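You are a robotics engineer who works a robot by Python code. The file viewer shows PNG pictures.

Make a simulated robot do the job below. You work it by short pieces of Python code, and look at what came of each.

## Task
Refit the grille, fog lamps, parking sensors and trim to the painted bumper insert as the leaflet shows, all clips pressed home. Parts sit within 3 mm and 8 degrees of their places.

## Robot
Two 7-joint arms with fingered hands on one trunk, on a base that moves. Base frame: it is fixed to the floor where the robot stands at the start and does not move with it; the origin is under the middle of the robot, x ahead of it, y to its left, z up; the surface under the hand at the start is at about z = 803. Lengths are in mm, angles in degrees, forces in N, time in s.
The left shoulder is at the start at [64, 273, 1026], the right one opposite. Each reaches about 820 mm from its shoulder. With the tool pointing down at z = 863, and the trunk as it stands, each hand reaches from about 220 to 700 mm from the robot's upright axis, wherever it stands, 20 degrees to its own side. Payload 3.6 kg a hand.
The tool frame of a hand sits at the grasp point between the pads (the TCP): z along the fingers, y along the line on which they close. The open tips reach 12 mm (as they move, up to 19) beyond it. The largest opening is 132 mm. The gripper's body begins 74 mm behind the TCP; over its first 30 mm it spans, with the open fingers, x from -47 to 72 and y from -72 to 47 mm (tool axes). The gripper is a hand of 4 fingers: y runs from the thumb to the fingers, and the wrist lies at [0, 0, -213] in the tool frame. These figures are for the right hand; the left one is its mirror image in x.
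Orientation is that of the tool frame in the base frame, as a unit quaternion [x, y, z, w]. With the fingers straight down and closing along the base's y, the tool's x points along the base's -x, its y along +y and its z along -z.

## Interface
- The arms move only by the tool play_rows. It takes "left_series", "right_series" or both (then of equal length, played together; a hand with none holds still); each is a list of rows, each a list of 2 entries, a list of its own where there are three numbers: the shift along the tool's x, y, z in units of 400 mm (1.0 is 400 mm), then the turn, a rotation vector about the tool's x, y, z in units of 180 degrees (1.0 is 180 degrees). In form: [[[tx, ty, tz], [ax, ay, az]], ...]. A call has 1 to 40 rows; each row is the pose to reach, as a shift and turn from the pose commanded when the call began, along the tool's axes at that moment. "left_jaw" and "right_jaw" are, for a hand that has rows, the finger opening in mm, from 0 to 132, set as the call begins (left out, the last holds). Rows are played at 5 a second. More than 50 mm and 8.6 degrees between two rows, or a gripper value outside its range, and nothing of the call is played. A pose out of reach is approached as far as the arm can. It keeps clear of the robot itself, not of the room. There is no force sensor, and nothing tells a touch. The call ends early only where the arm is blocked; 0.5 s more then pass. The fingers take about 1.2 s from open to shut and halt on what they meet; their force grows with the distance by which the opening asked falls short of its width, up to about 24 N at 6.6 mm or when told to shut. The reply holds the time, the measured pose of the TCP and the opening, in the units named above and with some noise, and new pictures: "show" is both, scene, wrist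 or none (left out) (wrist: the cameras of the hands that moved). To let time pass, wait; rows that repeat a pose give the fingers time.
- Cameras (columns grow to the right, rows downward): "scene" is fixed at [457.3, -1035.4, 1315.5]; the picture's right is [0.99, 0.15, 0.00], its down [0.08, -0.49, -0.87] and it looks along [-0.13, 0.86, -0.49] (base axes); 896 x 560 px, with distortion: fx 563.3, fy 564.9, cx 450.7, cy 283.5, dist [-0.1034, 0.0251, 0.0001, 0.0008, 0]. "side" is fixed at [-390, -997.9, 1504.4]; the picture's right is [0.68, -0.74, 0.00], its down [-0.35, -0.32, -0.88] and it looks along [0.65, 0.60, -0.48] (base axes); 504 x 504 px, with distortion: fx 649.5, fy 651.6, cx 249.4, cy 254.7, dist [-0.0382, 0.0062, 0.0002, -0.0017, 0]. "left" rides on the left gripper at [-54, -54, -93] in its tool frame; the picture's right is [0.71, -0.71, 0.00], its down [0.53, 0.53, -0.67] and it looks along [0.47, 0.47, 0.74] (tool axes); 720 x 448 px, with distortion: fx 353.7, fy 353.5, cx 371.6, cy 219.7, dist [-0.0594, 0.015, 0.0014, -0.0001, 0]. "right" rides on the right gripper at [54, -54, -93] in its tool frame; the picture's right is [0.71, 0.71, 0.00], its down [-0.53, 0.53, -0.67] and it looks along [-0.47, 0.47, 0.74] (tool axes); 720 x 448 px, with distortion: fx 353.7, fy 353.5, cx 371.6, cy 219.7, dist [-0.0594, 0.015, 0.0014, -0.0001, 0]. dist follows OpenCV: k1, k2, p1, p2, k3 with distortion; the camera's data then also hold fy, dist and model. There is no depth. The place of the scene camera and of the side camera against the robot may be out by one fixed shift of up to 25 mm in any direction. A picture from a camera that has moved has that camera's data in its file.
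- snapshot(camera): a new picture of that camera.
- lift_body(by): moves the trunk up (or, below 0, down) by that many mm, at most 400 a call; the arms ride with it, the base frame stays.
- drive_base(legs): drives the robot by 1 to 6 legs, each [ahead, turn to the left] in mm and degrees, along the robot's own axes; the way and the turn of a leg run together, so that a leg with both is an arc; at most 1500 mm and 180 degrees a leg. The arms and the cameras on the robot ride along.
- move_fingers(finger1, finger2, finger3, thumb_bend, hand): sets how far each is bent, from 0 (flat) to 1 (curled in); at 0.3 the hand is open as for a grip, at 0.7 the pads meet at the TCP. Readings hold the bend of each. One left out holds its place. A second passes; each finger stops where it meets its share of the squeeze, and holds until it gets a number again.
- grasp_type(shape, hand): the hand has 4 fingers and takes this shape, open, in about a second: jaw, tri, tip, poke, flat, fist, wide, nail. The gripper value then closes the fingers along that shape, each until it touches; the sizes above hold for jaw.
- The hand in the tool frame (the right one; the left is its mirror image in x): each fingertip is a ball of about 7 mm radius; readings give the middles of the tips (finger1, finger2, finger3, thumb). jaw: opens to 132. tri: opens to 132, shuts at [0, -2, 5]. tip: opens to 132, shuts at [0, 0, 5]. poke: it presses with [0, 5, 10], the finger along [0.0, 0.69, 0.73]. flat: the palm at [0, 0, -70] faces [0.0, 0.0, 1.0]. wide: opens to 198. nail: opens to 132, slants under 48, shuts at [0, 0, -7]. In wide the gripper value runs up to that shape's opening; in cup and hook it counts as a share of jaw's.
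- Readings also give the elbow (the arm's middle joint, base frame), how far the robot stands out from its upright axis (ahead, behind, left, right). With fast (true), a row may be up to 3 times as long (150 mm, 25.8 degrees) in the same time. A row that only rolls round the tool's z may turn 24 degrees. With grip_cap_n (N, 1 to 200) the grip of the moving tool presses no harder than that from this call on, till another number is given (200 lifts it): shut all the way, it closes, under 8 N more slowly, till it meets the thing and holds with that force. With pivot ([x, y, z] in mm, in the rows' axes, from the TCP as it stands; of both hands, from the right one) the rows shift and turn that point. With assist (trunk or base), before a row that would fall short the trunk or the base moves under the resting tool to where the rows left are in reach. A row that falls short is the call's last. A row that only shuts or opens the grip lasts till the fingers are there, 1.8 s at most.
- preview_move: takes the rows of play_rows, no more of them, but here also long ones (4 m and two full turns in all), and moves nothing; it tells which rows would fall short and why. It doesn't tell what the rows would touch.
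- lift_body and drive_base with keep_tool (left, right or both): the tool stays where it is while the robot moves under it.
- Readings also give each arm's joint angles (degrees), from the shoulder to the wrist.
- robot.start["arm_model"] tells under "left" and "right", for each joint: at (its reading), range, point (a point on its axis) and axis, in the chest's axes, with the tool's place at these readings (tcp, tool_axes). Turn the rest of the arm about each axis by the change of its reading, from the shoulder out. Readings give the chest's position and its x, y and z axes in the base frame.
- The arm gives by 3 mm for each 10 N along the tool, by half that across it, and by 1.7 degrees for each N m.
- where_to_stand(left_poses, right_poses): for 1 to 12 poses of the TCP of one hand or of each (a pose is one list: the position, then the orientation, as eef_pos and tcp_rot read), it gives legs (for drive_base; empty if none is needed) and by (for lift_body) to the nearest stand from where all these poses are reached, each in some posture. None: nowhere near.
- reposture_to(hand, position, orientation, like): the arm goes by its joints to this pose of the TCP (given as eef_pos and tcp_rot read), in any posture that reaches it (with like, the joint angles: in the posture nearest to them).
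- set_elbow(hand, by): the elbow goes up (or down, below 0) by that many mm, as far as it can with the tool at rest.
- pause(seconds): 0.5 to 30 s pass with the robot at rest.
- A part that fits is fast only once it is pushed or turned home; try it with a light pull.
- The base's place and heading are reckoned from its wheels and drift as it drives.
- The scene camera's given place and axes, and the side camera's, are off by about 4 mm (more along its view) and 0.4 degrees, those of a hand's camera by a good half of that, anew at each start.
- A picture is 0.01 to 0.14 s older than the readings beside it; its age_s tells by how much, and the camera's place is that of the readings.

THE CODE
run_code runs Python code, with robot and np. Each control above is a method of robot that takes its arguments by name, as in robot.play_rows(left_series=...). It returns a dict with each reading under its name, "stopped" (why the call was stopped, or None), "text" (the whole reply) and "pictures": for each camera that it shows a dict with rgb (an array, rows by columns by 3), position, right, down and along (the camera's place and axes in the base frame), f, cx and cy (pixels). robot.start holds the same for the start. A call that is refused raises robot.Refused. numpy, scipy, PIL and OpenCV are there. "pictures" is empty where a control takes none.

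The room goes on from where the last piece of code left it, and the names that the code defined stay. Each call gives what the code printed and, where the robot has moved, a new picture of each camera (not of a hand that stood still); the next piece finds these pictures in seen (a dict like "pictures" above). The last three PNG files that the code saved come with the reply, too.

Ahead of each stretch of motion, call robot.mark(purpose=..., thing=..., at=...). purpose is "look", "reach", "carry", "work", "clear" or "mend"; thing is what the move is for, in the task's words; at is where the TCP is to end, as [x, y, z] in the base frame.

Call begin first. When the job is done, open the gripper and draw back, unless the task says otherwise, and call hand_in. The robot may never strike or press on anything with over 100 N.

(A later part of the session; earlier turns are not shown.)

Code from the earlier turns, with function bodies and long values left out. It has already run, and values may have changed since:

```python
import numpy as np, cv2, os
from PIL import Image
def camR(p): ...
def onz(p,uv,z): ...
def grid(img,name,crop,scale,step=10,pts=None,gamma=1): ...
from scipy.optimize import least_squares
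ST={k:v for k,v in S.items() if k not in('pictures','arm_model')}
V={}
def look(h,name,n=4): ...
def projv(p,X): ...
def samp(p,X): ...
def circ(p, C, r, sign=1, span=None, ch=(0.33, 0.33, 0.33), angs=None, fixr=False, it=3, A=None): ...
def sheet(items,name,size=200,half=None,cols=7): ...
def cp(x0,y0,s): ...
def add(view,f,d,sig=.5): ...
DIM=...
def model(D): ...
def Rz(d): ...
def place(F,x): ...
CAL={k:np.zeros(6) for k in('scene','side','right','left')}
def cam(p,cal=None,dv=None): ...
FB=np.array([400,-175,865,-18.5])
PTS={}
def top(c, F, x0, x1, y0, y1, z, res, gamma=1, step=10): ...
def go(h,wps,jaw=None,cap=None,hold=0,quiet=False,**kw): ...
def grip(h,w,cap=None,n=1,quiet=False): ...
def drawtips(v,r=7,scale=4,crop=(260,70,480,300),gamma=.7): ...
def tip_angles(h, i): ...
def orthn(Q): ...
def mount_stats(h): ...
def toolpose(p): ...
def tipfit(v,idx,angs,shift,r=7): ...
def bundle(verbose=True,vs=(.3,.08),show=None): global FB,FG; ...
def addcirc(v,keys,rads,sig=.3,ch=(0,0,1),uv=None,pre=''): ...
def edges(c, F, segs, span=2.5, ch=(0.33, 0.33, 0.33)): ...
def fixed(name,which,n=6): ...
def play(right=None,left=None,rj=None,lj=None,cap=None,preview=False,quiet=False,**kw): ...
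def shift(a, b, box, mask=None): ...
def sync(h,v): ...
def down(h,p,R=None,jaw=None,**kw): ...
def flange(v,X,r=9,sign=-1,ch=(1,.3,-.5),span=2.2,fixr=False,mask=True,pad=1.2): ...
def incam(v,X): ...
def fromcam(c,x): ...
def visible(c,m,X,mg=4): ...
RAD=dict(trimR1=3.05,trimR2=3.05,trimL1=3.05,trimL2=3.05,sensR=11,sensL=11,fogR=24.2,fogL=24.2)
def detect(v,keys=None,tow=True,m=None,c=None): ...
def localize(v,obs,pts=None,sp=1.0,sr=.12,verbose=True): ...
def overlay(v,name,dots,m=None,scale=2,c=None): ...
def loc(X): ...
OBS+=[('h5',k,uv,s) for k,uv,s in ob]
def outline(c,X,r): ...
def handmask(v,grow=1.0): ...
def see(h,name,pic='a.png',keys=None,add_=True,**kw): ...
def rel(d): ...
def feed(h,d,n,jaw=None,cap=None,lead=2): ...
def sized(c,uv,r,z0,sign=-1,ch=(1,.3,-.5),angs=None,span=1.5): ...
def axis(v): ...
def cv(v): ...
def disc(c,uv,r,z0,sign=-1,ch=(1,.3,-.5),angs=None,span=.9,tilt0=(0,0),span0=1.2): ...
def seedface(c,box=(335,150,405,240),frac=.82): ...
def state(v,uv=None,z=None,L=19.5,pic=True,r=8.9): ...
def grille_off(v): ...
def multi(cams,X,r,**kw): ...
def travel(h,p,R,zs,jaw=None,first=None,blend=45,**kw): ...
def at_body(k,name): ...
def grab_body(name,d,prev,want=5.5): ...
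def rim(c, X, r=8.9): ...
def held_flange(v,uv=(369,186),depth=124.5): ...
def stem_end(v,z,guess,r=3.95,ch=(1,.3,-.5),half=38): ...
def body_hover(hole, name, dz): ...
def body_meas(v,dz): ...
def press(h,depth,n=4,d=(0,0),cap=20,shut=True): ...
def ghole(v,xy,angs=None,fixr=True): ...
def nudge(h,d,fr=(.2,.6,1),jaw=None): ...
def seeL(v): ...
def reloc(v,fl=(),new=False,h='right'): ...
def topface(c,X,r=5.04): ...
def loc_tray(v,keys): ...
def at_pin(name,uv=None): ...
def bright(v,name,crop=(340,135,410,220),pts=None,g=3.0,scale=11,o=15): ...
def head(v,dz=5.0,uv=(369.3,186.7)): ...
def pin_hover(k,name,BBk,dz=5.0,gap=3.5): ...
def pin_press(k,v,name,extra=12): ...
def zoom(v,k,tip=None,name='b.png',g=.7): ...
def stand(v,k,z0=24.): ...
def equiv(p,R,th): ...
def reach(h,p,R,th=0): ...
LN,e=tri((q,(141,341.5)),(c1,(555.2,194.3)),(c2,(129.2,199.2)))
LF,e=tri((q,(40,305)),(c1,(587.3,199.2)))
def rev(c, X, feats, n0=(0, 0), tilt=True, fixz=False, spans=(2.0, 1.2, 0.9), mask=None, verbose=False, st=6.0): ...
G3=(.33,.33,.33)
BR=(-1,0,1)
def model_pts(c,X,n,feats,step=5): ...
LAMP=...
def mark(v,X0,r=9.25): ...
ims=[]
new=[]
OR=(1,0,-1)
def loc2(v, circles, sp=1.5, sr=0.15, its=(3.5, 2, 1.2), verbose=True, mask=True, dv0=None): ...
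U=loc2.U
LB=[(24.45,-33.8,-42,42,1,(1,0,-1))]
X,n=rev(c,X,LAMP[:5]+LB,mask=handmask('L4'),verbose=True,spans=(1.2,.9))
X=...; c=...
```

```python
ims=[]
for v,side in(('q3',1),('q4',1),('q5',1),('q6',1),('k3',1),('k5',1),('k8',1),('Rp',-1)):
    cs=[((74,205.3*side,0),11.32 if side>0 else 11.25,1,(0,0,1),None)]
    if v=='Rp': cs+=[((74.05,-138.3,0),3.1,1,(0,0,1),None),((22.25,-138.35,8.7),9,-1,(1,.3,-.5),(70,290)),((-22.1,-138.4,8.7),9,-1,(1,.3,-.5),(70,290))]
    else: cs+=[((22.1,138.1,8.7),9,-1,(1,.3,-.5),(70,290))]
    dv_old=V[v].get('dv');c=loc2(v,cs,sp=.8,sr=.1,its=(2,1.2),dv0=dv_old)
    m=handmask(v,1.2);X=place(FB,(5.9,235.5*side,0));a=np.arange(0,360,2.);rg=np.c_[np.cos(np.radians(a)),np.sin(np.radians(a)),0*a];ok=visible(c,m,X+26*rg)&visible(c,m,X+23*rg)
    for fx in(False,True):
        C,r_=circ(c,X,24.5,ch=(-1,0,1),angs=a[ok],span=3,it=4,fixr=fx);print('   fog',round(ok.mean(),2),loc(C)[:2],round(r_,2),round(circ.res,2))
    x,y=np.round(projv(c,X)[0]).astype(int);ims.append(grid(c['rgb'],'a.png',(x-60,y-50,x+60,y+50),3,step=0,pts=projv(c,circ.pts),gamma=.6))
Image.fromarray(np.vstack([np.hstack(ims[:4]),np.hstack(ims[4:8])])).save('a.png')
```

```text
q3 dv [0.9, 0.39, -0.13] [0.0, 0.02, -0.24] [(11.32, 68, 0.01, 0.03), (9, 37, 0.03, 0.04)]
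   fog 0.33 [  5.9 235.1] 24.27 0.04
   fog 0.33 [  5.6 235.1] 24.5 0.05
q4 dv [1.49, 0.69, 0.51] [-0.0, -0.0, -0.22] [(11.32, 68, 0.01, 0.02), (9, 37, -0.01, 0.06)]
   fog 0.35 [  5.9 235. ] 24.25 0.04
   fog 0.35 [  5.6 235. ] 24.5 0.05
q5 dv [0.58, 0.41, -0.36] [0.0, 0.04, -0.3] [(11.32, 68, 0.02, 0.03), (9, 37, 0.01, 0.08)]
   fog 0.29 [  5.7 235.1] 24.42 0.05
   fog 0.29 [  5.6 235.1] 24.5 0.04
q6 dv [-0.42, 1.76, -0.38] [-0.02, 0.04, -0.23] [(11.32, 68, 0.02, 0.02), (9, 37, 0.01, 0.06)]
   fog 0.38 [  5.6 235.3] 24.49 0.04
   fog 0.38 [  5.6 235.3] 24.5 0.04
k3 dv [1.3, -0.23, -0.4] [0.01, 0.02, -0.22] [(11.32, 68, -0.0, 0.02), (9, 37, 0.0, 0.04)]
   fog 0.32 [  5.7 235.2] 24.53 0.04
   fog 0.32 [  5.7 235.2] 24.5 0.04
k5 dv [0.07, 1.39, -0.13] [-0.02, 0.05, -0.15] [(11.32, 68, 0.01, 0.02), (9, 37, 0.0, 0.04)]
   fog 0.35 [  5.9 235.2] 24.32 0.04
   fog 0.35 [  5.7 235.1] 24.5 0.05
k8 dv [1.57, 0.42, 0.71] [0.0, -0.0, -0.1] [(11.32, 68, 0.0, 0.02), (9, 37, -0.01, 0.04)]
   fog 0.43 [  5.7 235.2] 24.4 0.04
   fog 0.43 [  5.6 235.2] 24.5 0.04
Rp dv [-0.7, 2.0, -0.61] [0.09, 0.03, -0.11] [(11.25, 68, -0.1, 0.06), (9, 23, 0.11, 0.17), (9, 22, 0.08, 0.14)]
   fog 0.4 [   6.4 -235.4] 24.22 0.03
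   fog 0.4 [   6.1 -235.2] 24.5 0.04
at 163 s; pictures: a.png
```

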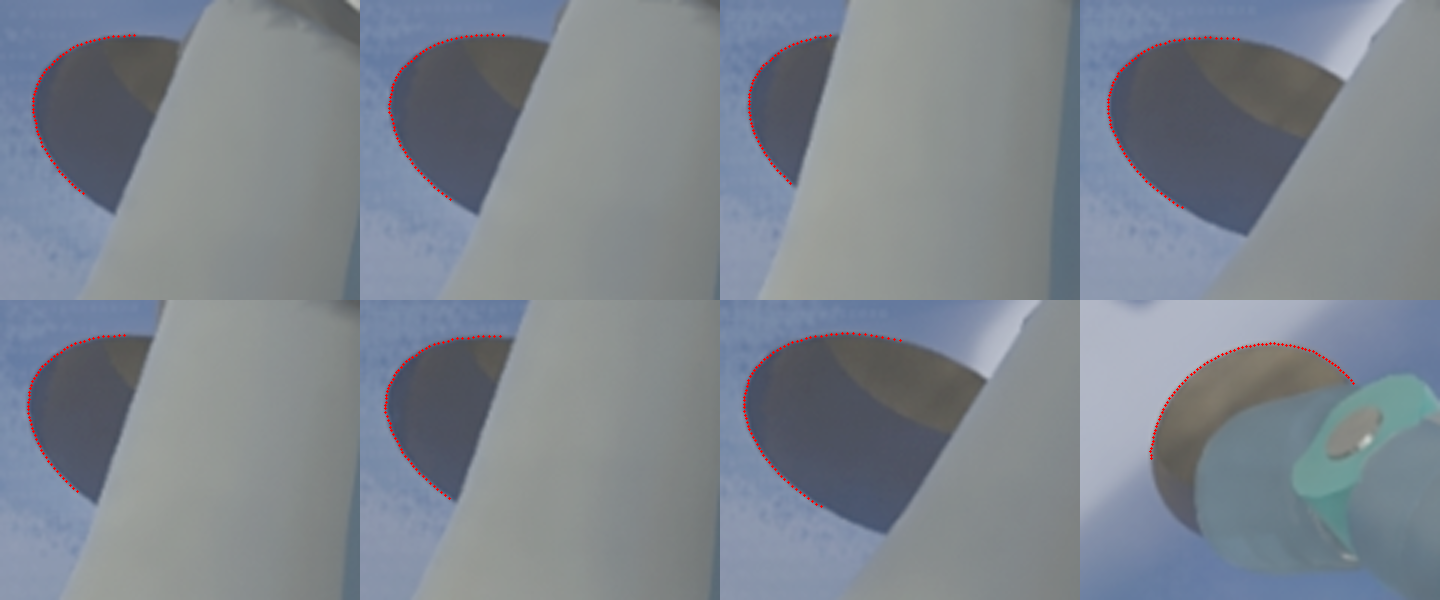

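```python
import time
ims=[]
def add_c(v,k,uv,z,r,sg,ch,ar=None,s=.3,span=2.5,show=True,fixr=False):
    c=cv(v);X=onz(c,uv,z);az=np.degrees(np.arctan2(*(c['position']-X)[1::-1]))
    an=az+np.arange(*(ar or(0,360)),4.);m=handmask(v,1.12) if 'tips' in V[v] else None
    rg=np.c_[np.cos(np.radians(an)),np.sin(np.radians(an)),0*an]
    if m is not None: an=an[visible(c,m,X+r*rg)]
    C,r_=circ(c,X,r,sign=sg,ch=ch,angs=an,span=span,it=4,fixr=fixr);u=projv(c,C)[0];print(v,k,u,C,round(r_,2),round(circ.res,2),len(an))
    x,y=np.round(u).astype(int);x=min(max(x,60),660);y=min(max(y,50),398)
    ims.append(grid(c['rgb'],'a.png',(x-60,y-50,x+60,y+50),2.5,step=0,pts=projv(c,circ.pts),gamma=.7));return (v,k,u,s)
V['L4']['dv']=np.zeros(6)
N=[]
N.append(add_c('L1','or1',(80.3,117.7),813,8.2,1,(1,0,0)))
N.append(add_c('L2','or2',(66,261),813,8.2,1,(1,0,0)))
N.append(add_c('L3','or2',(66,261),813,8.2,1,(1,0,0)))
N.append(add_c('o3','or1',(37,259),813,14.2,-1,OR,(70,290)))
N.append(add_c('o3','or2',(18,280),813,14.2,-1,OR,(70,290)))
N.append(add_c('L3','s2',(94,340),826,11,-1,(-1,0,1),(60,300)))
N.append(add_c('L1','ringN',(390,244),813,21.5,1,G3,(-60,60),fixr=True))
N.append(add_c('L2','ringN',(397,308),813,21.5,1,G3,(-60,60),fixr=True))
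Image.fromarray(np.vstack([np.hstack(ims[:4]),np.hstack(ims[4:8])])).save('a.png')
grid(V['L3']['rgb'],'b.png',(330,250,470,350),8,gamma=1.2);grid(V['L1']['rgb'],'c.png',(330,185,450,285),8,gamma=1.2)
```

```text
L1 or1 [ 80.6 117.3] [649.  194.3 813. ] 8.49 0.05 90
L2 or2 [ 66.5 260.8] [673.1 238.2 813. ] 8.48 0.15 90
L3 or2 [ 65.9 261.3] [673.2 238.2 813. ] 8.44 0.16 90
o3 or1 [ 38.3 257.8] [648.6 198.4 813. ] 13.79 0.08 55
o3 or2 [ 19.1 280.7] [668.7 241.2 813. ] 14.05 0.08 34
L3 s2 [ 92.5 342.1] [698.2 286.2 826. ] 10.46 0.14 60
L1 ringN [389.7 242. ] [530.3 328.2 813. ] 21.5 0.2 30
L2 ringN [397.7 310.7] [531.9 330.3 813. ] 21.5 0.27 30
at 163 s; pictures: a.png, b.png, c.png
```

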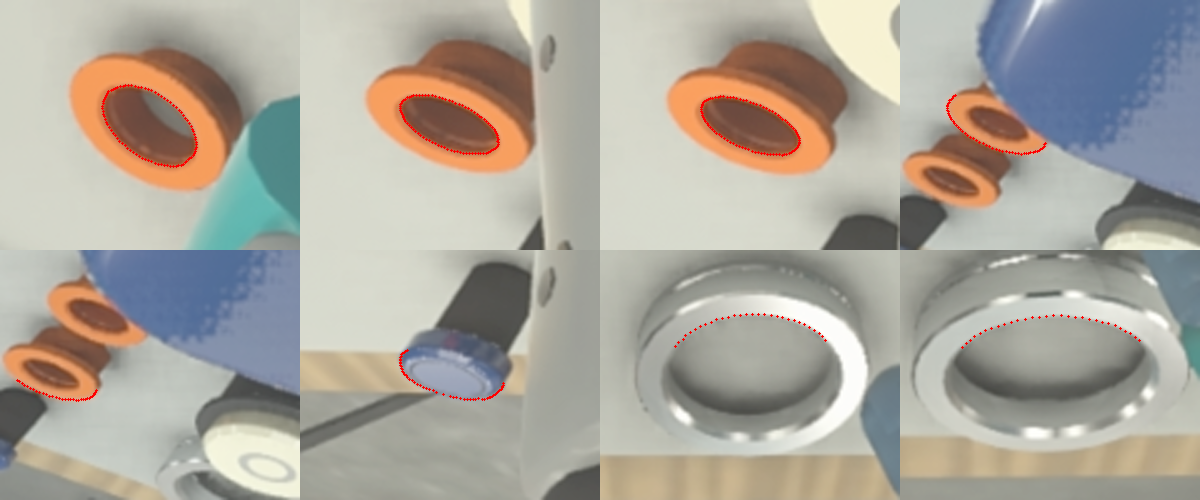

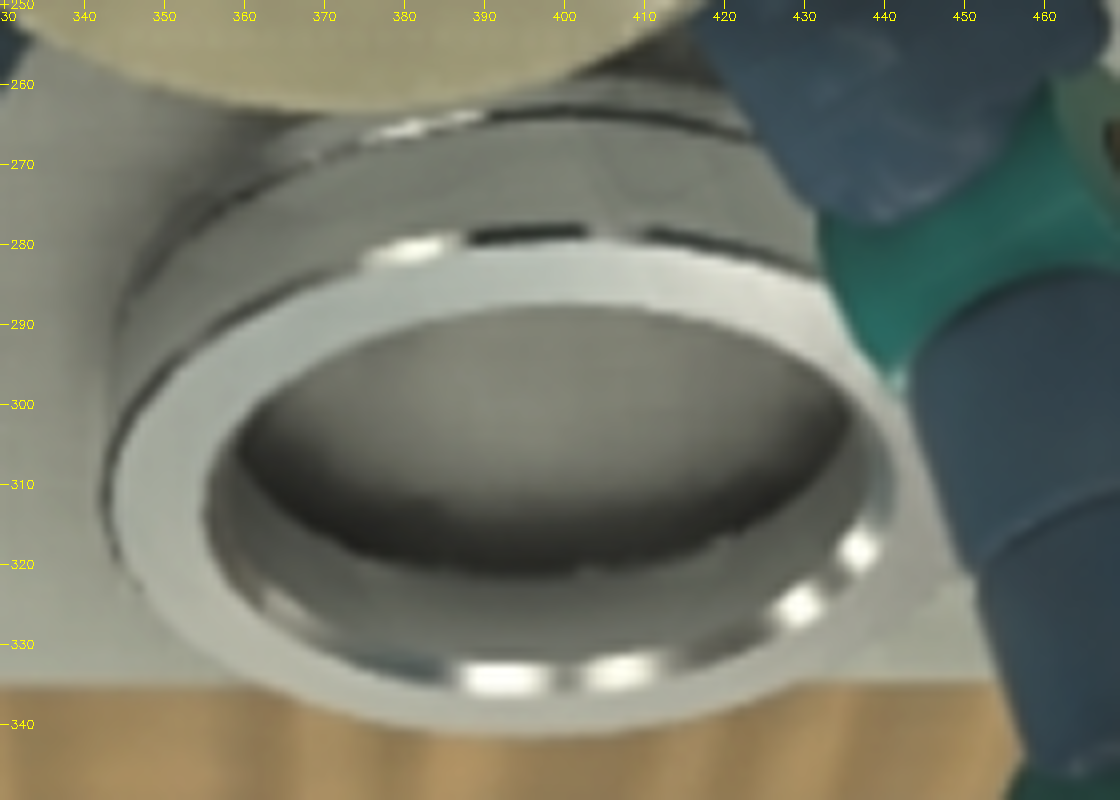

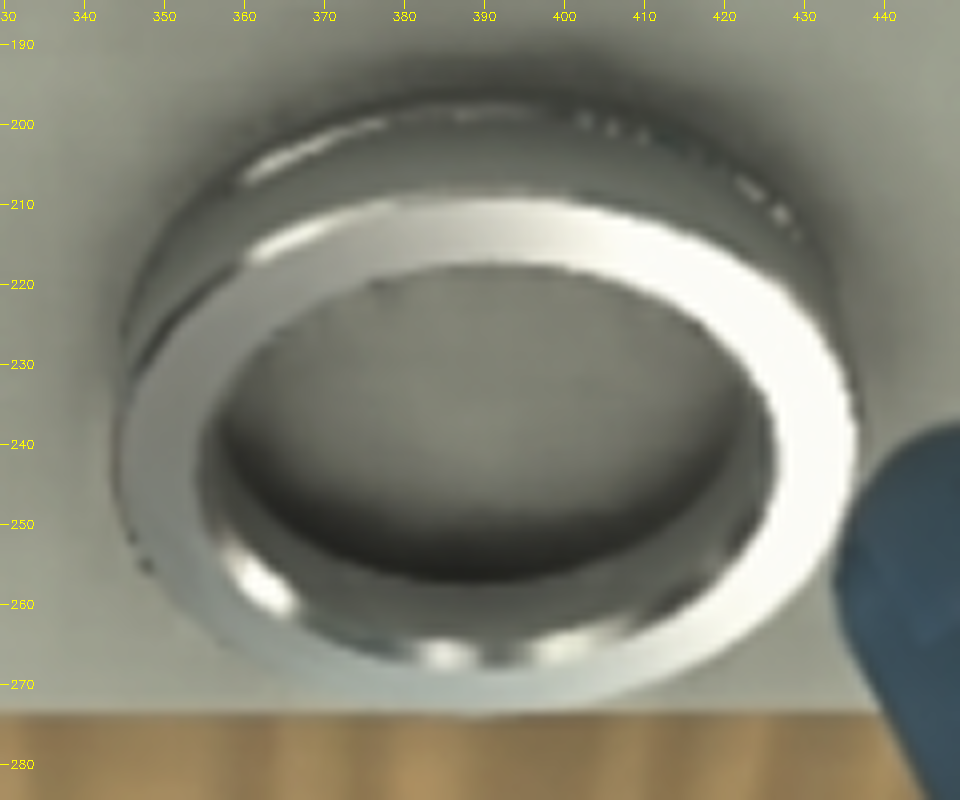

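```python
def ctr(v,ext,z):
    c=cv(v);(u0,u1),(v0,v1)=ext
    def f(x):
        q=projv(c,np.c_[x[0]+x[2]*np.cos(np.arange(0,6.28,.02)),x[1]+x[2]*np.sin(np.arange(0,6.28,.02)),np.full(314,z)]);return [q[:,0].min()-u0,q[:,0].max()-u1,q[:,1].min()-v0,q[:,1].max()-v1]
    X=onz(c,((u0+u1)/2,(v0+v1)/2),z);s=least_squares(f,[X[0],X[1],20]);print(v,s.x,np.round(s.fun,1));return projv(c,np.r_[s.x[:2],z])[0]
LO=[o for o in new]+N[:3]+[('o3','or1',(38.3,257.8),1.),('o3','or2',(19.1,280.7),1.),('L2','or1',(9.8,180.3),.7),('L3','s2',(93.5,341.5),1.)]
LO+=[('scq','lampN',(555.2,194.3),.4),('sdq','lampN',(129.2,199.2),.4),('scq','lampF',(587.3,199.2),.4),('q6','lampN',(141,341.5),1.)]
LO+=[o for o in OBS if o[1] in('or1','or2','s2')]
LO+=[('L1','ringN',ctr('L1',((354,426.7),(217.3,268.2)),813),.4),('L2','ringN',ctr('L2',((355,441.5),(287.5,336.2)),813),.4)]
LO+=[('l0','boltNL',(393.2,53.8),.5),('r0','boltNL',(530.9,184.6),.4)]
c=loc2('L4',[((74,205.3,0),11.32,1,(0,0,1),None),((5.9,235.2,0),24.35,1,(-1,0,1),(-52,52))],sp=3,sr=.25,mask=False);U4=loc2.U;n1=(np.abs(U4[:,0]-175)<60)
TP=[]
for v,idx,an in(('L2',1,np.arange(215,375,5.)),('L2',2,np.arange(165,325,5.)),('lq',1,np.arange(200,360,5.)),('lq',2,np.arange(180,340,5.))):
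    c_,C_,sh,P=tipfit(v,idx,an,(0,.7));TP.append((v,idx,projv(c_,C_)[0]));print(v,idx,sh,TP[-1][2])
keys=sorted({o[1] for o in LO});lv=['L1','L2','L3','L4','l0']
P0={k:PTS.get(k) for k in keys};P0.update(lampN=LN,lampF=LF,ringN=np.array([530,328,813.]))
def solve(use_tips=True):
    def f(x,det=False):
        C_=dict(CAL);C_['left']=x[:6];dv={v:x[6+6*i:12+6*i] for i,v in enumerate(lv)};Pp={k:x[36+3*i:39+3*i] for i,k in enumerate(keys)};res=[]
        for v,k,uv,s in LO:
            c=cam(v,C_,dv[v]) if v in dv else cv(v);e=projv(c,Pp[k])[0]-uv;res.append(e/s)
            if det: print(v,k,np.round(e,1),end='; ')
        c=cam('L4',C_,dv['L4'])
        for U,X,r in((U4[n1],(74,205.3,0),11.32),(U4[~n1],(5.9,235.2,0),24.35)):
            X=place(FB,X);q=np.linalg.norm((onz(c,U,X[2])-X)[:,:2],axis=1)-r;res.append(q/.15/np.sqrt(len(q)/12))
            if det: print('\nhole',np.round(q[::6],2))
        for v,i,uv in TP:
            p,R=toolpose(v);t=V[v]['tips'][i];rad=7+ (74 if v=='L2' else 132)/2-(.6 if v=='L2' else 0);t=np.r_[np.round(t[:2]/np.linalg.norm(t[:2]))*rad,5];e=projv(cam(v,C_),p+R@t)[0]-uv
            if use_tips: res.append(e/1.5)
            if det: print('tip',np.round(e,1),end=' ')
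        res+=[x[:6]/np.r_[[2.]*3,[.3]*3]]+[d/np.r_[[.55]*3,[.1]*3] for d in dv.values()]
        return np.concatenate(res)
    s=least_squares(f,np.r_[CAL['left'],np.zeros(30),np.concatenate([P0[k] for k in keys])],loss='soft_l1',f_scale=2);f(s.x,True)
    print('\nCAL',np.round(s.x[:6],2).tolist(),'cost',s.cost);print(np.round(s.x[6:36].reshape(-1,6),2).tolist());print({k:s.x[36+3*i:39+3*i] for i,k in enumerate(keys)});return s.x
x1=solve();x2=solve(False)
```

```text
L1 [530.6 330.5  23.6] [-0.  0.  0. -0.]
L2 [532.5 333.4  24.1] [ 0.  -0.  -0.1  0.1]
L4 dv [-0.61, 2.0, -2.47] [-0.05, 0.01, -0.07] [(11.32, 68, -0.04, 0.02), (24.35, 42, -0.01, 0.03)]
L2 1 [-0.8 -0.8  0. ] [297.4 254.3]
L2 2 [ 0.5  0.8 -0. ] [452.9 254.3]
lq 1 [-0.8  0.2  0. ] [257.2 286.5]
lq 2 [ 0.8  0.3 -0. ] [492.4 286.9]
L1 lampN [-0.  0.]; L2 lampN [ 0.1 -0. ]; L4 lampF [0.  0.1]; q6 lampF [-0.  -0.7]; q3 lampF [ 0.1 -0. ]; o3 lampF [-0.3  0.1]; o6 lampF [0.2 0.4]; L1 or1 [-0.1 -0. ]; L2 or2 [-0. -0.]; L3 or2 [0. 0.]; o3 or1 [ 0.3 -0.6]; o3 or2 [ 0.4 -1. ]; L2 or1 [ 0.3 -0.1]; L3 s2 [ 0.  -0.7]; scq lampN [ 0.  -0.2]; sdq lampN [ 0.1 -0.2]; scq lampF [-0.1 -0.2]; q6 lampN [-0.6 -1.2]; sc0 or1 [ 0.  -0.7]; r0 or1 [0.2 1. ]; sc0 or2 [-0.1 -0.5]; r0 or2 [-0.   1.1]; sc0 s2 [ 0.2 -0.3]; r0 s2 [0.4 1. ]; L1 ringN [ 0.1 -0. ]; L2 ringN [-0.1  0. ]; l0 boltNL [-0.  -0.1]; r0 boltNL [ 0.1 -0. ]; 
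hole [-0.   0.  -0.  -0.   0.   0.4 -0.1 -0.1 -0.1 -0.1 -0.   0. ]

hole [-0.  -0.  -0.  -0.1 -0.   0.   0. ]
tip [-0.3  0.7] tip [-1.   0.6] tip [-0.7  0.7] tip [-0.3  0.1] 
CAL [-1.06, -0.53, 4.63, -0.11, -0.04, 0.04] cost 19.46494893460507
[[-0.45, 0.09, -0.47, 0.01, -0.07, -0.02], [0.56, -0.33, 0.23, 0.01, 0.03, 0.03], [0.31, -0.29, 0.41, 0.04, 0.06, 0.02], [0.34, -0.06, 0.21, -0.06, 0.05, -0.02], [-0.06, -0.16, -0.07, 0.04, -0.01, -0.01]]
{'boltNL': array([372.8,  34.9, 811.2]), 'lampF': array([587.2, 221.1, 836.5]), 'lampN': array([514.1, 239.6, 837.1]), 'or1': array([647.2, 195.2, 814.3]), 'or2': array([667.4, 238. , 813.8]), 'ringN': array([530.4, 327.4, 815.7]), 's2': array([691.5, 284.6, 825.6])}
L1 lampN [-0.  0.]; L2 lampN [ 0. -0.]; L4 lampF [0.  0.1]; q6 lampF [-0.1 -0.7]; q3 lampF [ 0.1 -0. ]; o3 lampF [-0.3  0.1]; o6 lampF [0.2 0.4]; L1 or1 [-0.1  0. ]; L2 or2 [-0. -0.]; L3 or2 [0. 0.]; o3 or1 [ 0.5 -0.8]; o3 or2 [ 0.6 -1.1]; L2 or1 [ 0.3 -0.1]; L3 s2 [-0.  -0.6]; scq lampN [-0.1 -0.2]; sdq lampN [ 0.1 -0.1]; scq lampF [-0.1 -0.2]; q6 lampN [-0.3 -1.2]; sc0 or1 [-0.  -0.6]; r0 or1 [0.3 0.9]; sc0 or2 [-0.1 -0.4]; r0 or2 [-0.  1.]; sc0 s2 [ 0.2 -0.3]; r0 s2 [0.4 1. ]; L1 ringN [ 0.1 -0. ]; L2 ringN [-0.1  0. ]; l0 boltNL [-0.  -0.1]; r0 boltNL [ 0.1 -0. ]; 
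hole [ 0.   0.  -0.1 -0.   0.   0.4 -0.1 -0.1 -0.1 -0.1 -0.   0. ]

hole [-0. -0. -0. -0.  0.  0.  0.]
tip [-1.5  1.6] tip [-2.1  1.6] tip [-1.8  1.5] tip [-1.4  1.1] 
CAL [-0.61, -0.86, 4.66, -0.09, -0.03, -0.0] cost 17.80010806263704
[[-0.62, 0.18, -0.49, -0.0, -0.08, -0.04], [0.35, -0.18, 0.22, 0.01, 0.02, 0.03], [0.22, -0.19, 0.3, 0.03, 0.05, 0.01], [-0.01, 0.23, 0.22, -0.07, 0.01, -0.0], [-0.04, -0.1, -0.05, 0.03, -0.01, -0.01]]
{'boltNL': array([372.8,  34.5, 811.6]), 'lampF': array([587.2, 221.1, 836.6]), 'lampN': array([513.8, 239.4, 837.2]), 'or1': array([647.1, 195.2, 814.1]), 'or2': array([667.4, 238.1, 813.6]), 'ringN': array([530.1, 327.2, 815.7]), 's2': array([691.5, 284.8, 825.4])}
at 163 s; pictures: none, as the robot has not moved
```

```python
CAL['left']=x1[:6].copy()
for i,v in enumerate(lv): V[v]['dv']=x1[6+6*i:12+6*i].copy()
for i,k in enumerate(keys): PTS[k]=x1[36+3*i:39+3*i].copy()
DIM['fog']=235.2;RAD.update(fogL=24.3,fogR=24.3,sensL=11.25,sensR=11.25)
def fitdims(views,X,feats,free):
    # features' radius and height, with the axis upright at X
    out=[]
    for (r,dz,a0,a1,sg,ch),fr in zip(feats,free):
        for it_ in range(3):
            Ds=[]
            for v in views:
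                c=cv(v);az=np.degrees(np.arctan2(*(c['position']-X)[1::-1]));circ(c,X+[0,0,dz],r,sign=sg,ch=ch,angs=az+np.arange(a0,a1,2.),span=1.5 if it_==0 else 1,it=1,fixr=True);Ds.append((c,projv(c,circ.pts)))
            s=least_squares(lambda x:np.r_[np.concatenate([np.linalg.norm((onz(c,U,X[2]+x[1])-X)[:,:2],axis=1)-x[0] for c,U in Ds]),(x[1]-dz)*(.02 if fr else 100)],[r,dz],loss='cauchy',f_scale=.1);r,dz=s.x
        print(round(r,2),round(dz,2),round(float(np.median(abs(s.fun))),3));out.append((round(r,2),round(dz,2),a0,a1,sg,ch))
    return out
L0=[(9.05,0,0,360,-1,BR),(5.9,0,0,360,1,BR),(20.9,-7.8,-60,60,-1,G3),(26.2,-7.8,65,125,1,G3),(26.2,-7.8,-125,-65,1,G3),(23.9,-33.5,-60,60,1,G3)]
LAMP=fitdims(['L1','L2'],PTS['lampN'],L0,[1,1,1,1,1,1])
```

```text
9.03 -0.01 0.043
5.91 -0.0 0.053
20.9 -8.04 0.055
26.49 -8.72 0.038
26.52 -8.68 0.044
23.89 -33.57 0.057
at 163 s; pictures: none, as the robot has not moved
```

```python
LAMP=[(9.03,0,0,360,-1,BR),(5.91,0,0,360,1,BR),(20.9,-8.04,-60,60,-1,G3),(26.5,-8.7,65,120,1,G3),(26.5,-8.7,-120,-65,1,G3),(23.89,-33.57,-55,55,1,G3)]
def lamp_at(v,side,dz=11.,bottom=True,extra=()):
    cs=[((74,205.3*side,0),11.32,1,(0,0,1),None),((5.9,235.2*side,0),24.35,1,(-1,0,1),(-52,52))]
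    c=loc2(v,(cs if bottom else cs[:1])+list(extra),sp=.8,sr=.1,its=(2.5,1.5,1.),mask=side<0);U=loc2.U
    X,n=rev(c,axis(v)+[0,0,dz],LAMP[:5],mask=handmask(v))
    if bottom: X,n=rev(c,X,LAMP[:5]+[(23.89,-33.57,-42,42,1,(1,0,-1))],mask=handmask(v),spans=(1.2,.9),verbose=True)
    b=loc(X-33.57*n);print('top',loc(X),'lean',np.degrees(Rz(FB[3]).T@n)[:2],'axis',loc(axis(v)),'bottom',b,'off',b[:2]-[5.9,235.2*side])
    grid(c['rgb'],'b.png',(130,30,470,280),3.5,gamma=.45,pts=np.r_[U,rev.U]);return b,loc(X)
b,t=lamp_at('L4',1)
```

```text
L4 dv [-0.4, 0.2, -0.2] [-0.01, 0.02, -0.03] [(11.32, 68, -0.03, 0.03), (24.35, 42, -0.01, 0.03)]
[(-0.04, 0.03), (0.09, 0.03), (-0.02, 0.03), (0.01, 0.04), (-0.01, 0.02), (0.02, 0.1)]
top [  6.3 238.   40.3] lean [0.2 0.8] axis [  6.  236.6  30.4] bottom [  6.2 237.5   6.7] off [0.3 2.3]
at 163 s; pictures: b.png
```

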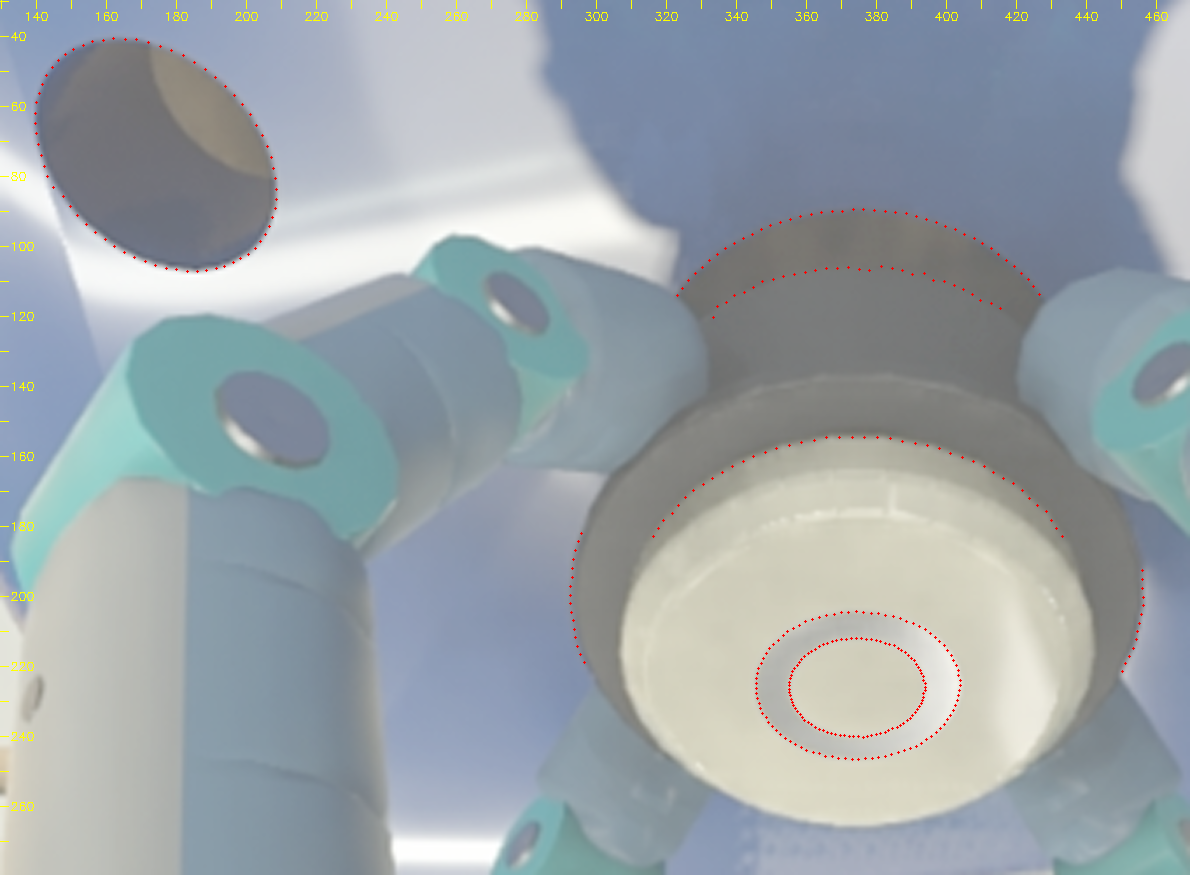

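```python
robot.mark(purpose='carry',thing='fog lamp 1',at=place(FB,(5.9,234.3,16)).tolist())
nudge('left',(-.3,-2.2,-5.2))
look('left','L5',n=8);b,t=lamp_at('L5',1)
```

```text
left: t=164.0 pos [484.5  61.1 882.9] err [-0.4 -0.3 -2. ] rot err [-0.01, 0.41, 0.24] w 47.1 q [106.0, 37.0, -78.0, 87.0, -76.0, 90.0, -82.0]
L5 dv [0.03, 0.95, -0.6] [-0.03, 0.01, -0.03] [(11.32, 68, -0.04, 0.04), (24.35, 38, -0.01, 0.05)]
[(-0.07, 0.04), (0.04, 0.04), (0.02, 0.04), (0.09, 0.03), (0.05, 0.06), (-0.36, 0.25)]
top [  5.8 235.8  34.3] lean [ 0.2 -0.1] axis [  5.5 234.1  24.7] bottom [  5.6 235.8   0.8] off [-0.3  0.6]
at 164 s; pictures: scene, left, side, b.png
```

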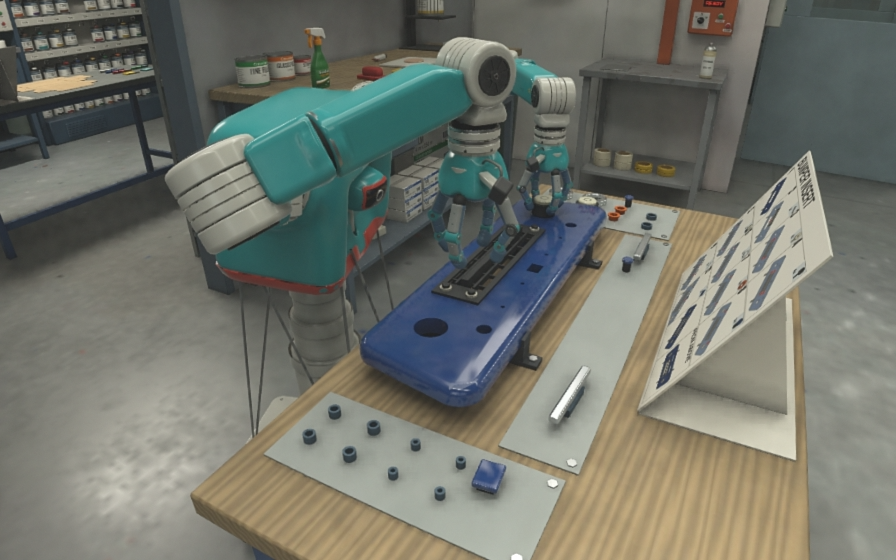

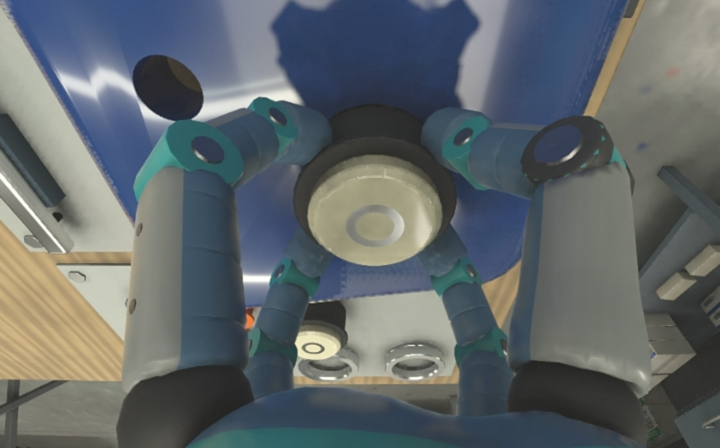

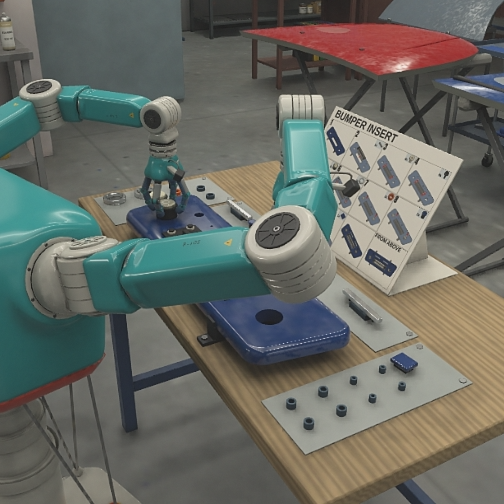

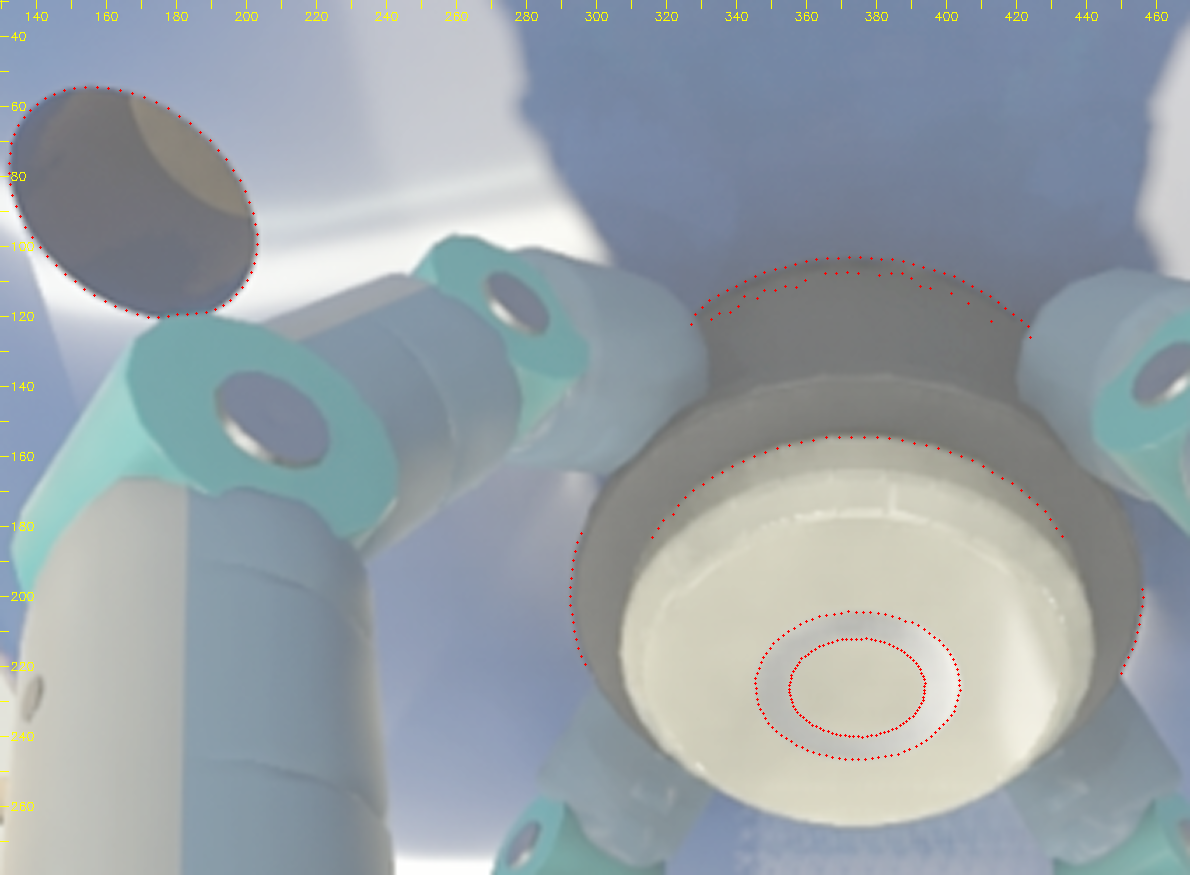

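```python
feed('left',rel((.15,.1,-8.3)),4)
look('left','L6',n=8);print(ST['left_fingertips']);b,t=lamp_at('L6',1,bottom=False,extra=[((5.9,235.2,0),24.35,1,(-1,0,1),(-35,35))])
```

```text
left: t=165.2 pos [484.3  60.9 874.1] err [-0.8 -0.6 -2.5] rot err [-0.01, 0.41, 0.24] w 47.1 q [105.0, 37.0, -78.0, 87.0, -76.0, 89.0, -82.0]
[[-29.7, -0.4, 4.2], [-0.2, 28.9, 5.4], [28.9, 0.3, 5.5], [-0.5, -29.1, 5.3]]
L6 dv [-0.81, -0.29, -0.58] [-0.0, -0.01, 0.07] [(11.32, 57, -0.05, 0.03), (24.35, 29, 0.01, 0.03)]
top [  5.7 235.2  26. ] lean [0.1 0.7] axis [  5.4 233.7  16.1] bottom [  5.7 234.8  -7.5] off [-0.2 -0.4]
at 165 s; pictures: scene, left, side, b.png
```

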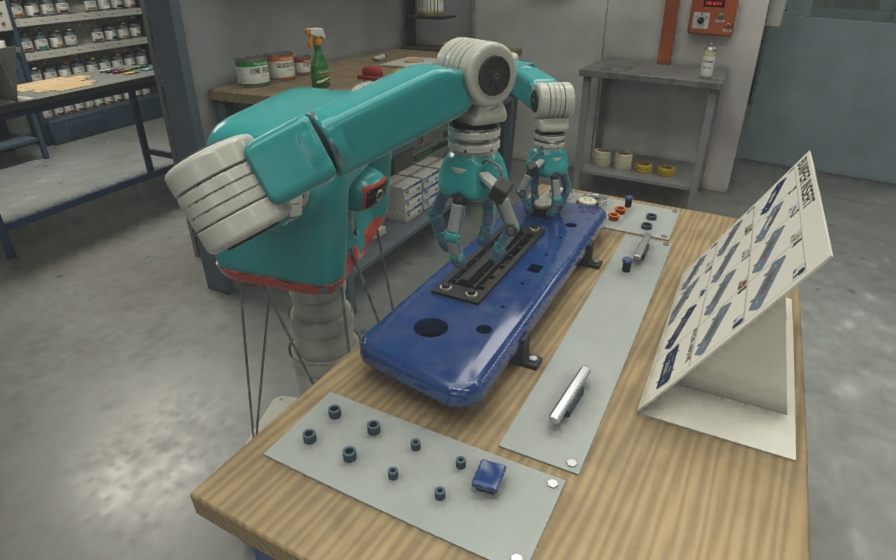

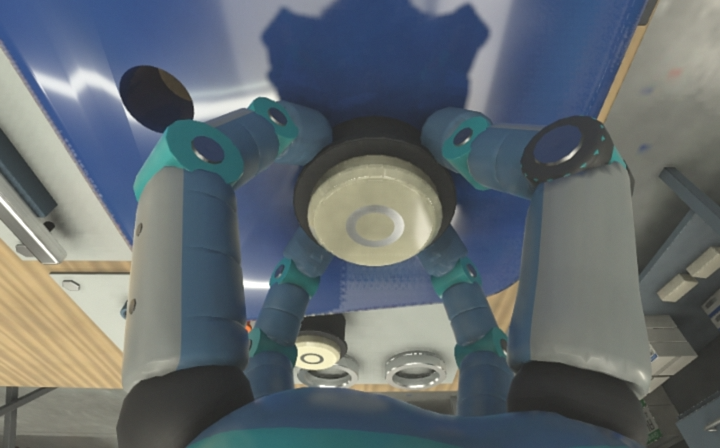

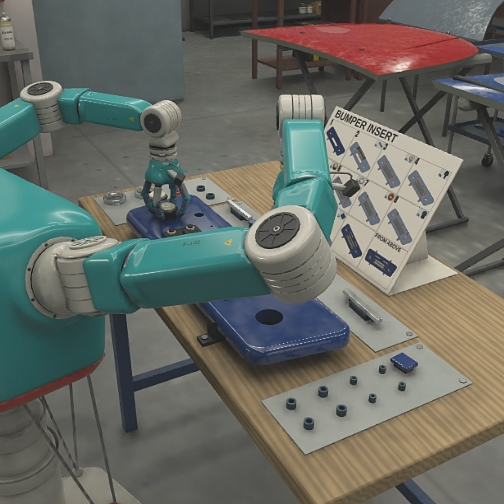

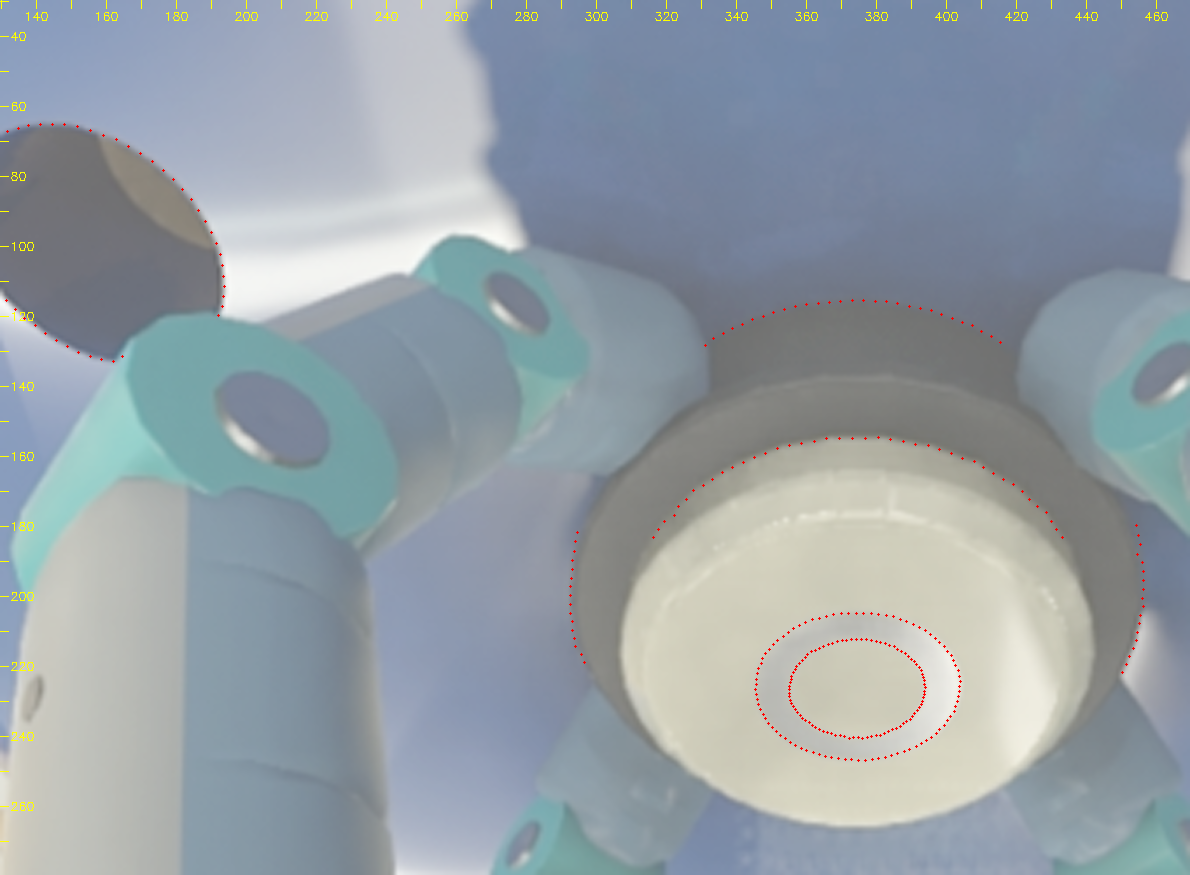

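```python
grip('left',62)
look('left','L7',n=8)
c=loc2('L7',[((74,205.3,0),11.32,1,(0,0,1),None)],sp=.6,sr=.1,its=(2.5,1.5,1.),dv0=V['L6']['dv'])
def lamp_z(v,side,zs=np.arange(8,28,1.)):
    c=cv(v);best=[]
    a=np.radians(np.arange(0,360,6.));rg=np.c_[np.cos(a),np.sin(a),0*a]
    for z in zs:
        X=place(FB,(5.9,235.2*side,z));f=lambda r:(samp(c,X+r*rg)@np.array(BR)).mean();best.append(f(7.5)-.5*f(4.5)-.5*f(10.5))
    z=zs[int(np.argmax(best))];X,n=rev(c,place(FB,(5.9,235.2*side,z)),LAMP[:5],mask=handmask(v),verbose=True)
    print('top',loc(X),'lean',np.degrees(Rz(FB[3]).T@n)[:2],'axis',loc(axis(v)));grid(c['rgb'],'b.png',(130,30,470,280),3.5,gamma=.5,pts=rev.U);return loc(X)
t=lamp_z('L7',1)
```

```text
left: t=166.4 pos [484.2  60.7 874.5] err [-0.9 -0.8 -2.1] rot err [-0.01, 0.41, 0.24] w 62.4 q [105.0, 37.0, -78.0, 87.0, -76.0, 89.0, -82.0]
L7 dv [-0.94, -0.44, -0.36] [0.01, 0.02, 0.02] [(11.32, 40, -0.02, 0.02)]
[(-0.04, 0.03), (0.02, 0.02), (-0.06, 0.04), (0.23, 0.07), (0.13, 0.08)]
top [  6.  235.3  11.4] lean [ 0.4 -0.1] axis [  5.2 233.4  16.7]
at 166 s; pictures: scene, left, side, b.png
```

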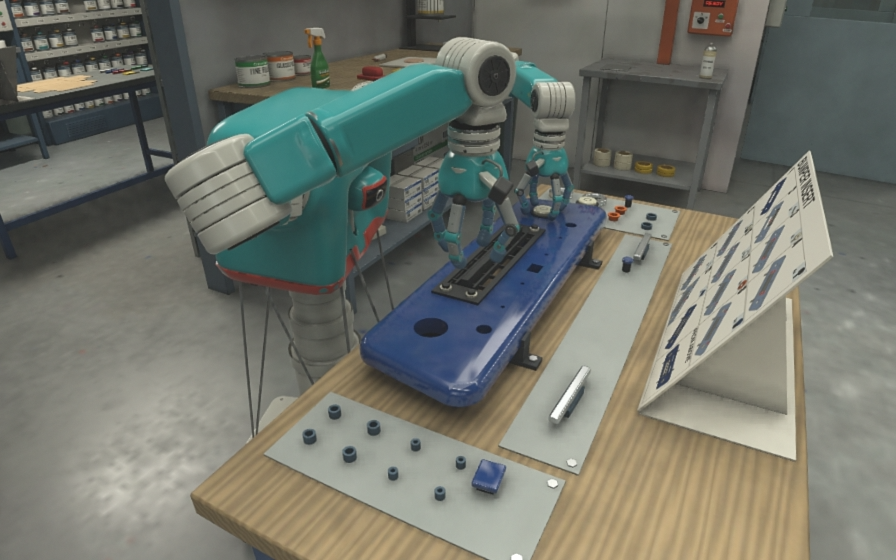

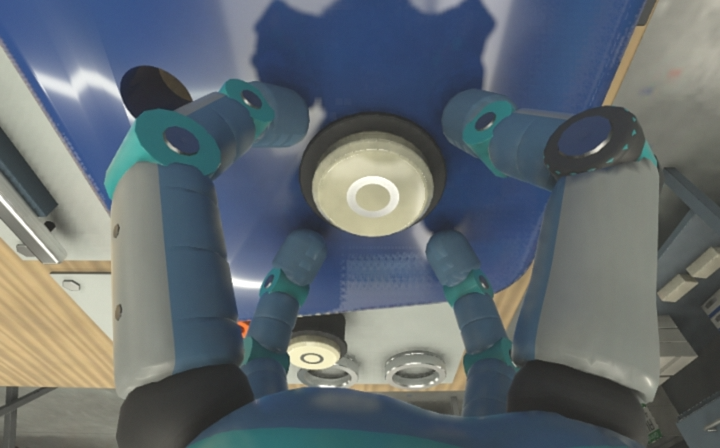

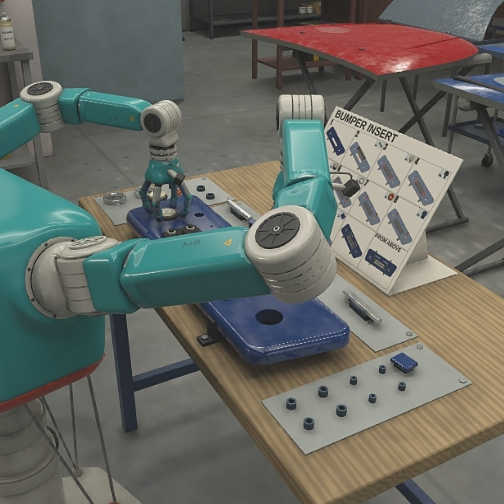

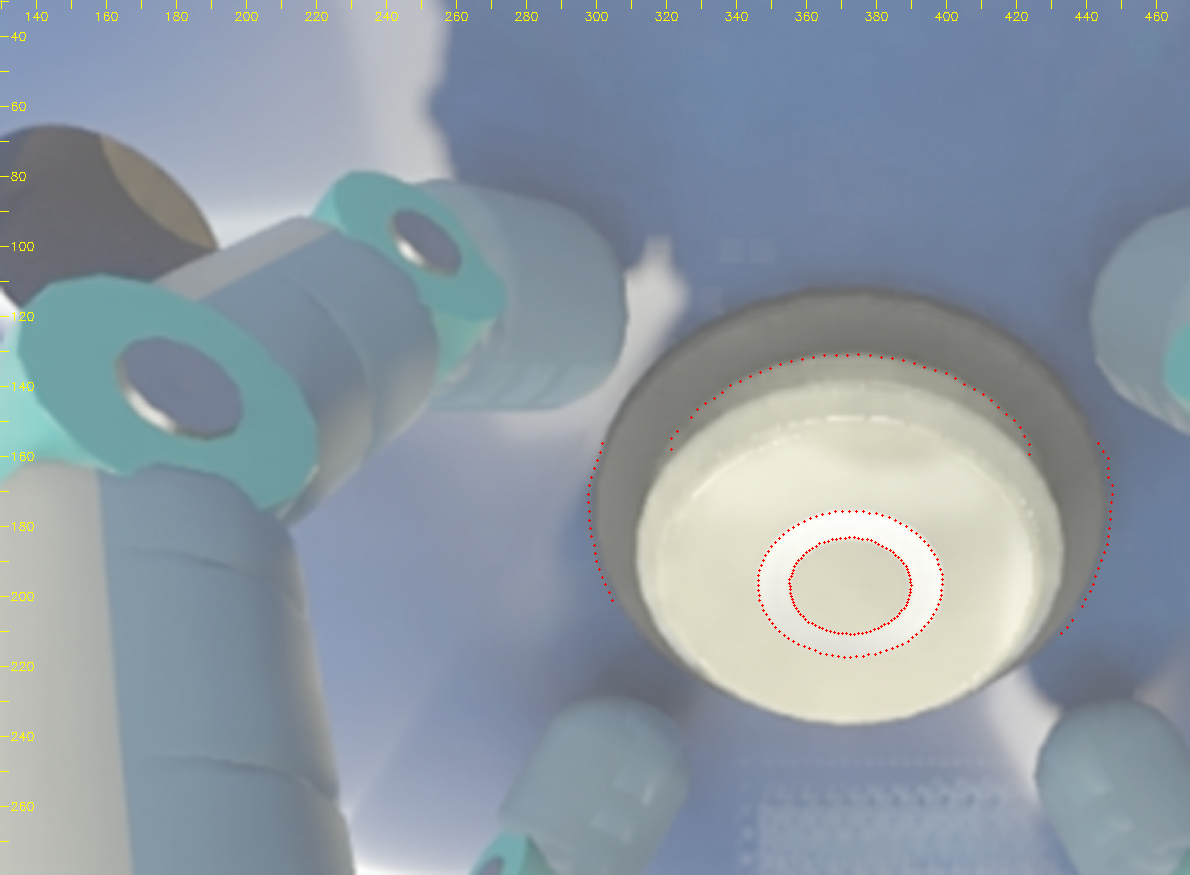

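```python
robot.mark(purpose='work',thing='fog lamp 1',at=place(FB,(5.9,235.2,24.5)).tolist())
a=loc(axis('L7'));nudge('left',np.array([5.9,234.5,28.5])-a,fr=(.6,1))
press('left',4+12,n=4)
look('left','L8',n=8)
c=loc2('L8',[((74,205.3,0),11.32,1,(0,0,1),None)],sp=.6,sr=.3,its=(3.5,1.5,1.));print(loc(axis('L8')),ST['left_fingertips'])
X,n=rev(c,place(FB,(5.9,235.2,11)),LAMP[2:5],mask=handmask('L8',1.1),verbose=True,tilt=False);print(loc(X))
grid(c['rgb'],'b.png',(130,30,470,280),3.5,gamma=.5,pts=rev.U)
```

```text
left: t=167.2 pos [485.   61.4 888.1] err [-1.1 -0.9 -0.3] rot err [-0.01, 0.41, 0.24] w 63.1 q [106.0, 37.0, -78.0, 86.0, -76.0, 90.0, -82.0]
left: t=171.1 pos [485.3  62.4 883.4] err [-0.8  0.1 11. ] rot err [-0.06, -0.1, 0.34] w 0.1 q [106.0, 37.0, -78.0, 87.0, -76.0, 90.0, -82.0]
L8 dv [-1.17, -0.59, 0.11] [0.13, 0.09, 0.18] [(11.32, 68, -0.03, 0.02)]
[  5.8 235.1  25.5] [[-4.8, -0.5, 5.0], [0.2, 6.0, 4.7], [4.1, -1.0, 5.7], [-0.5, -6.1, 4.2]]
[(-0.01, 0.04), (0.07, 0.06)]
[  6.2 234.6  13.3]
at 171 s; pictures: scene, left, side, b.png
```

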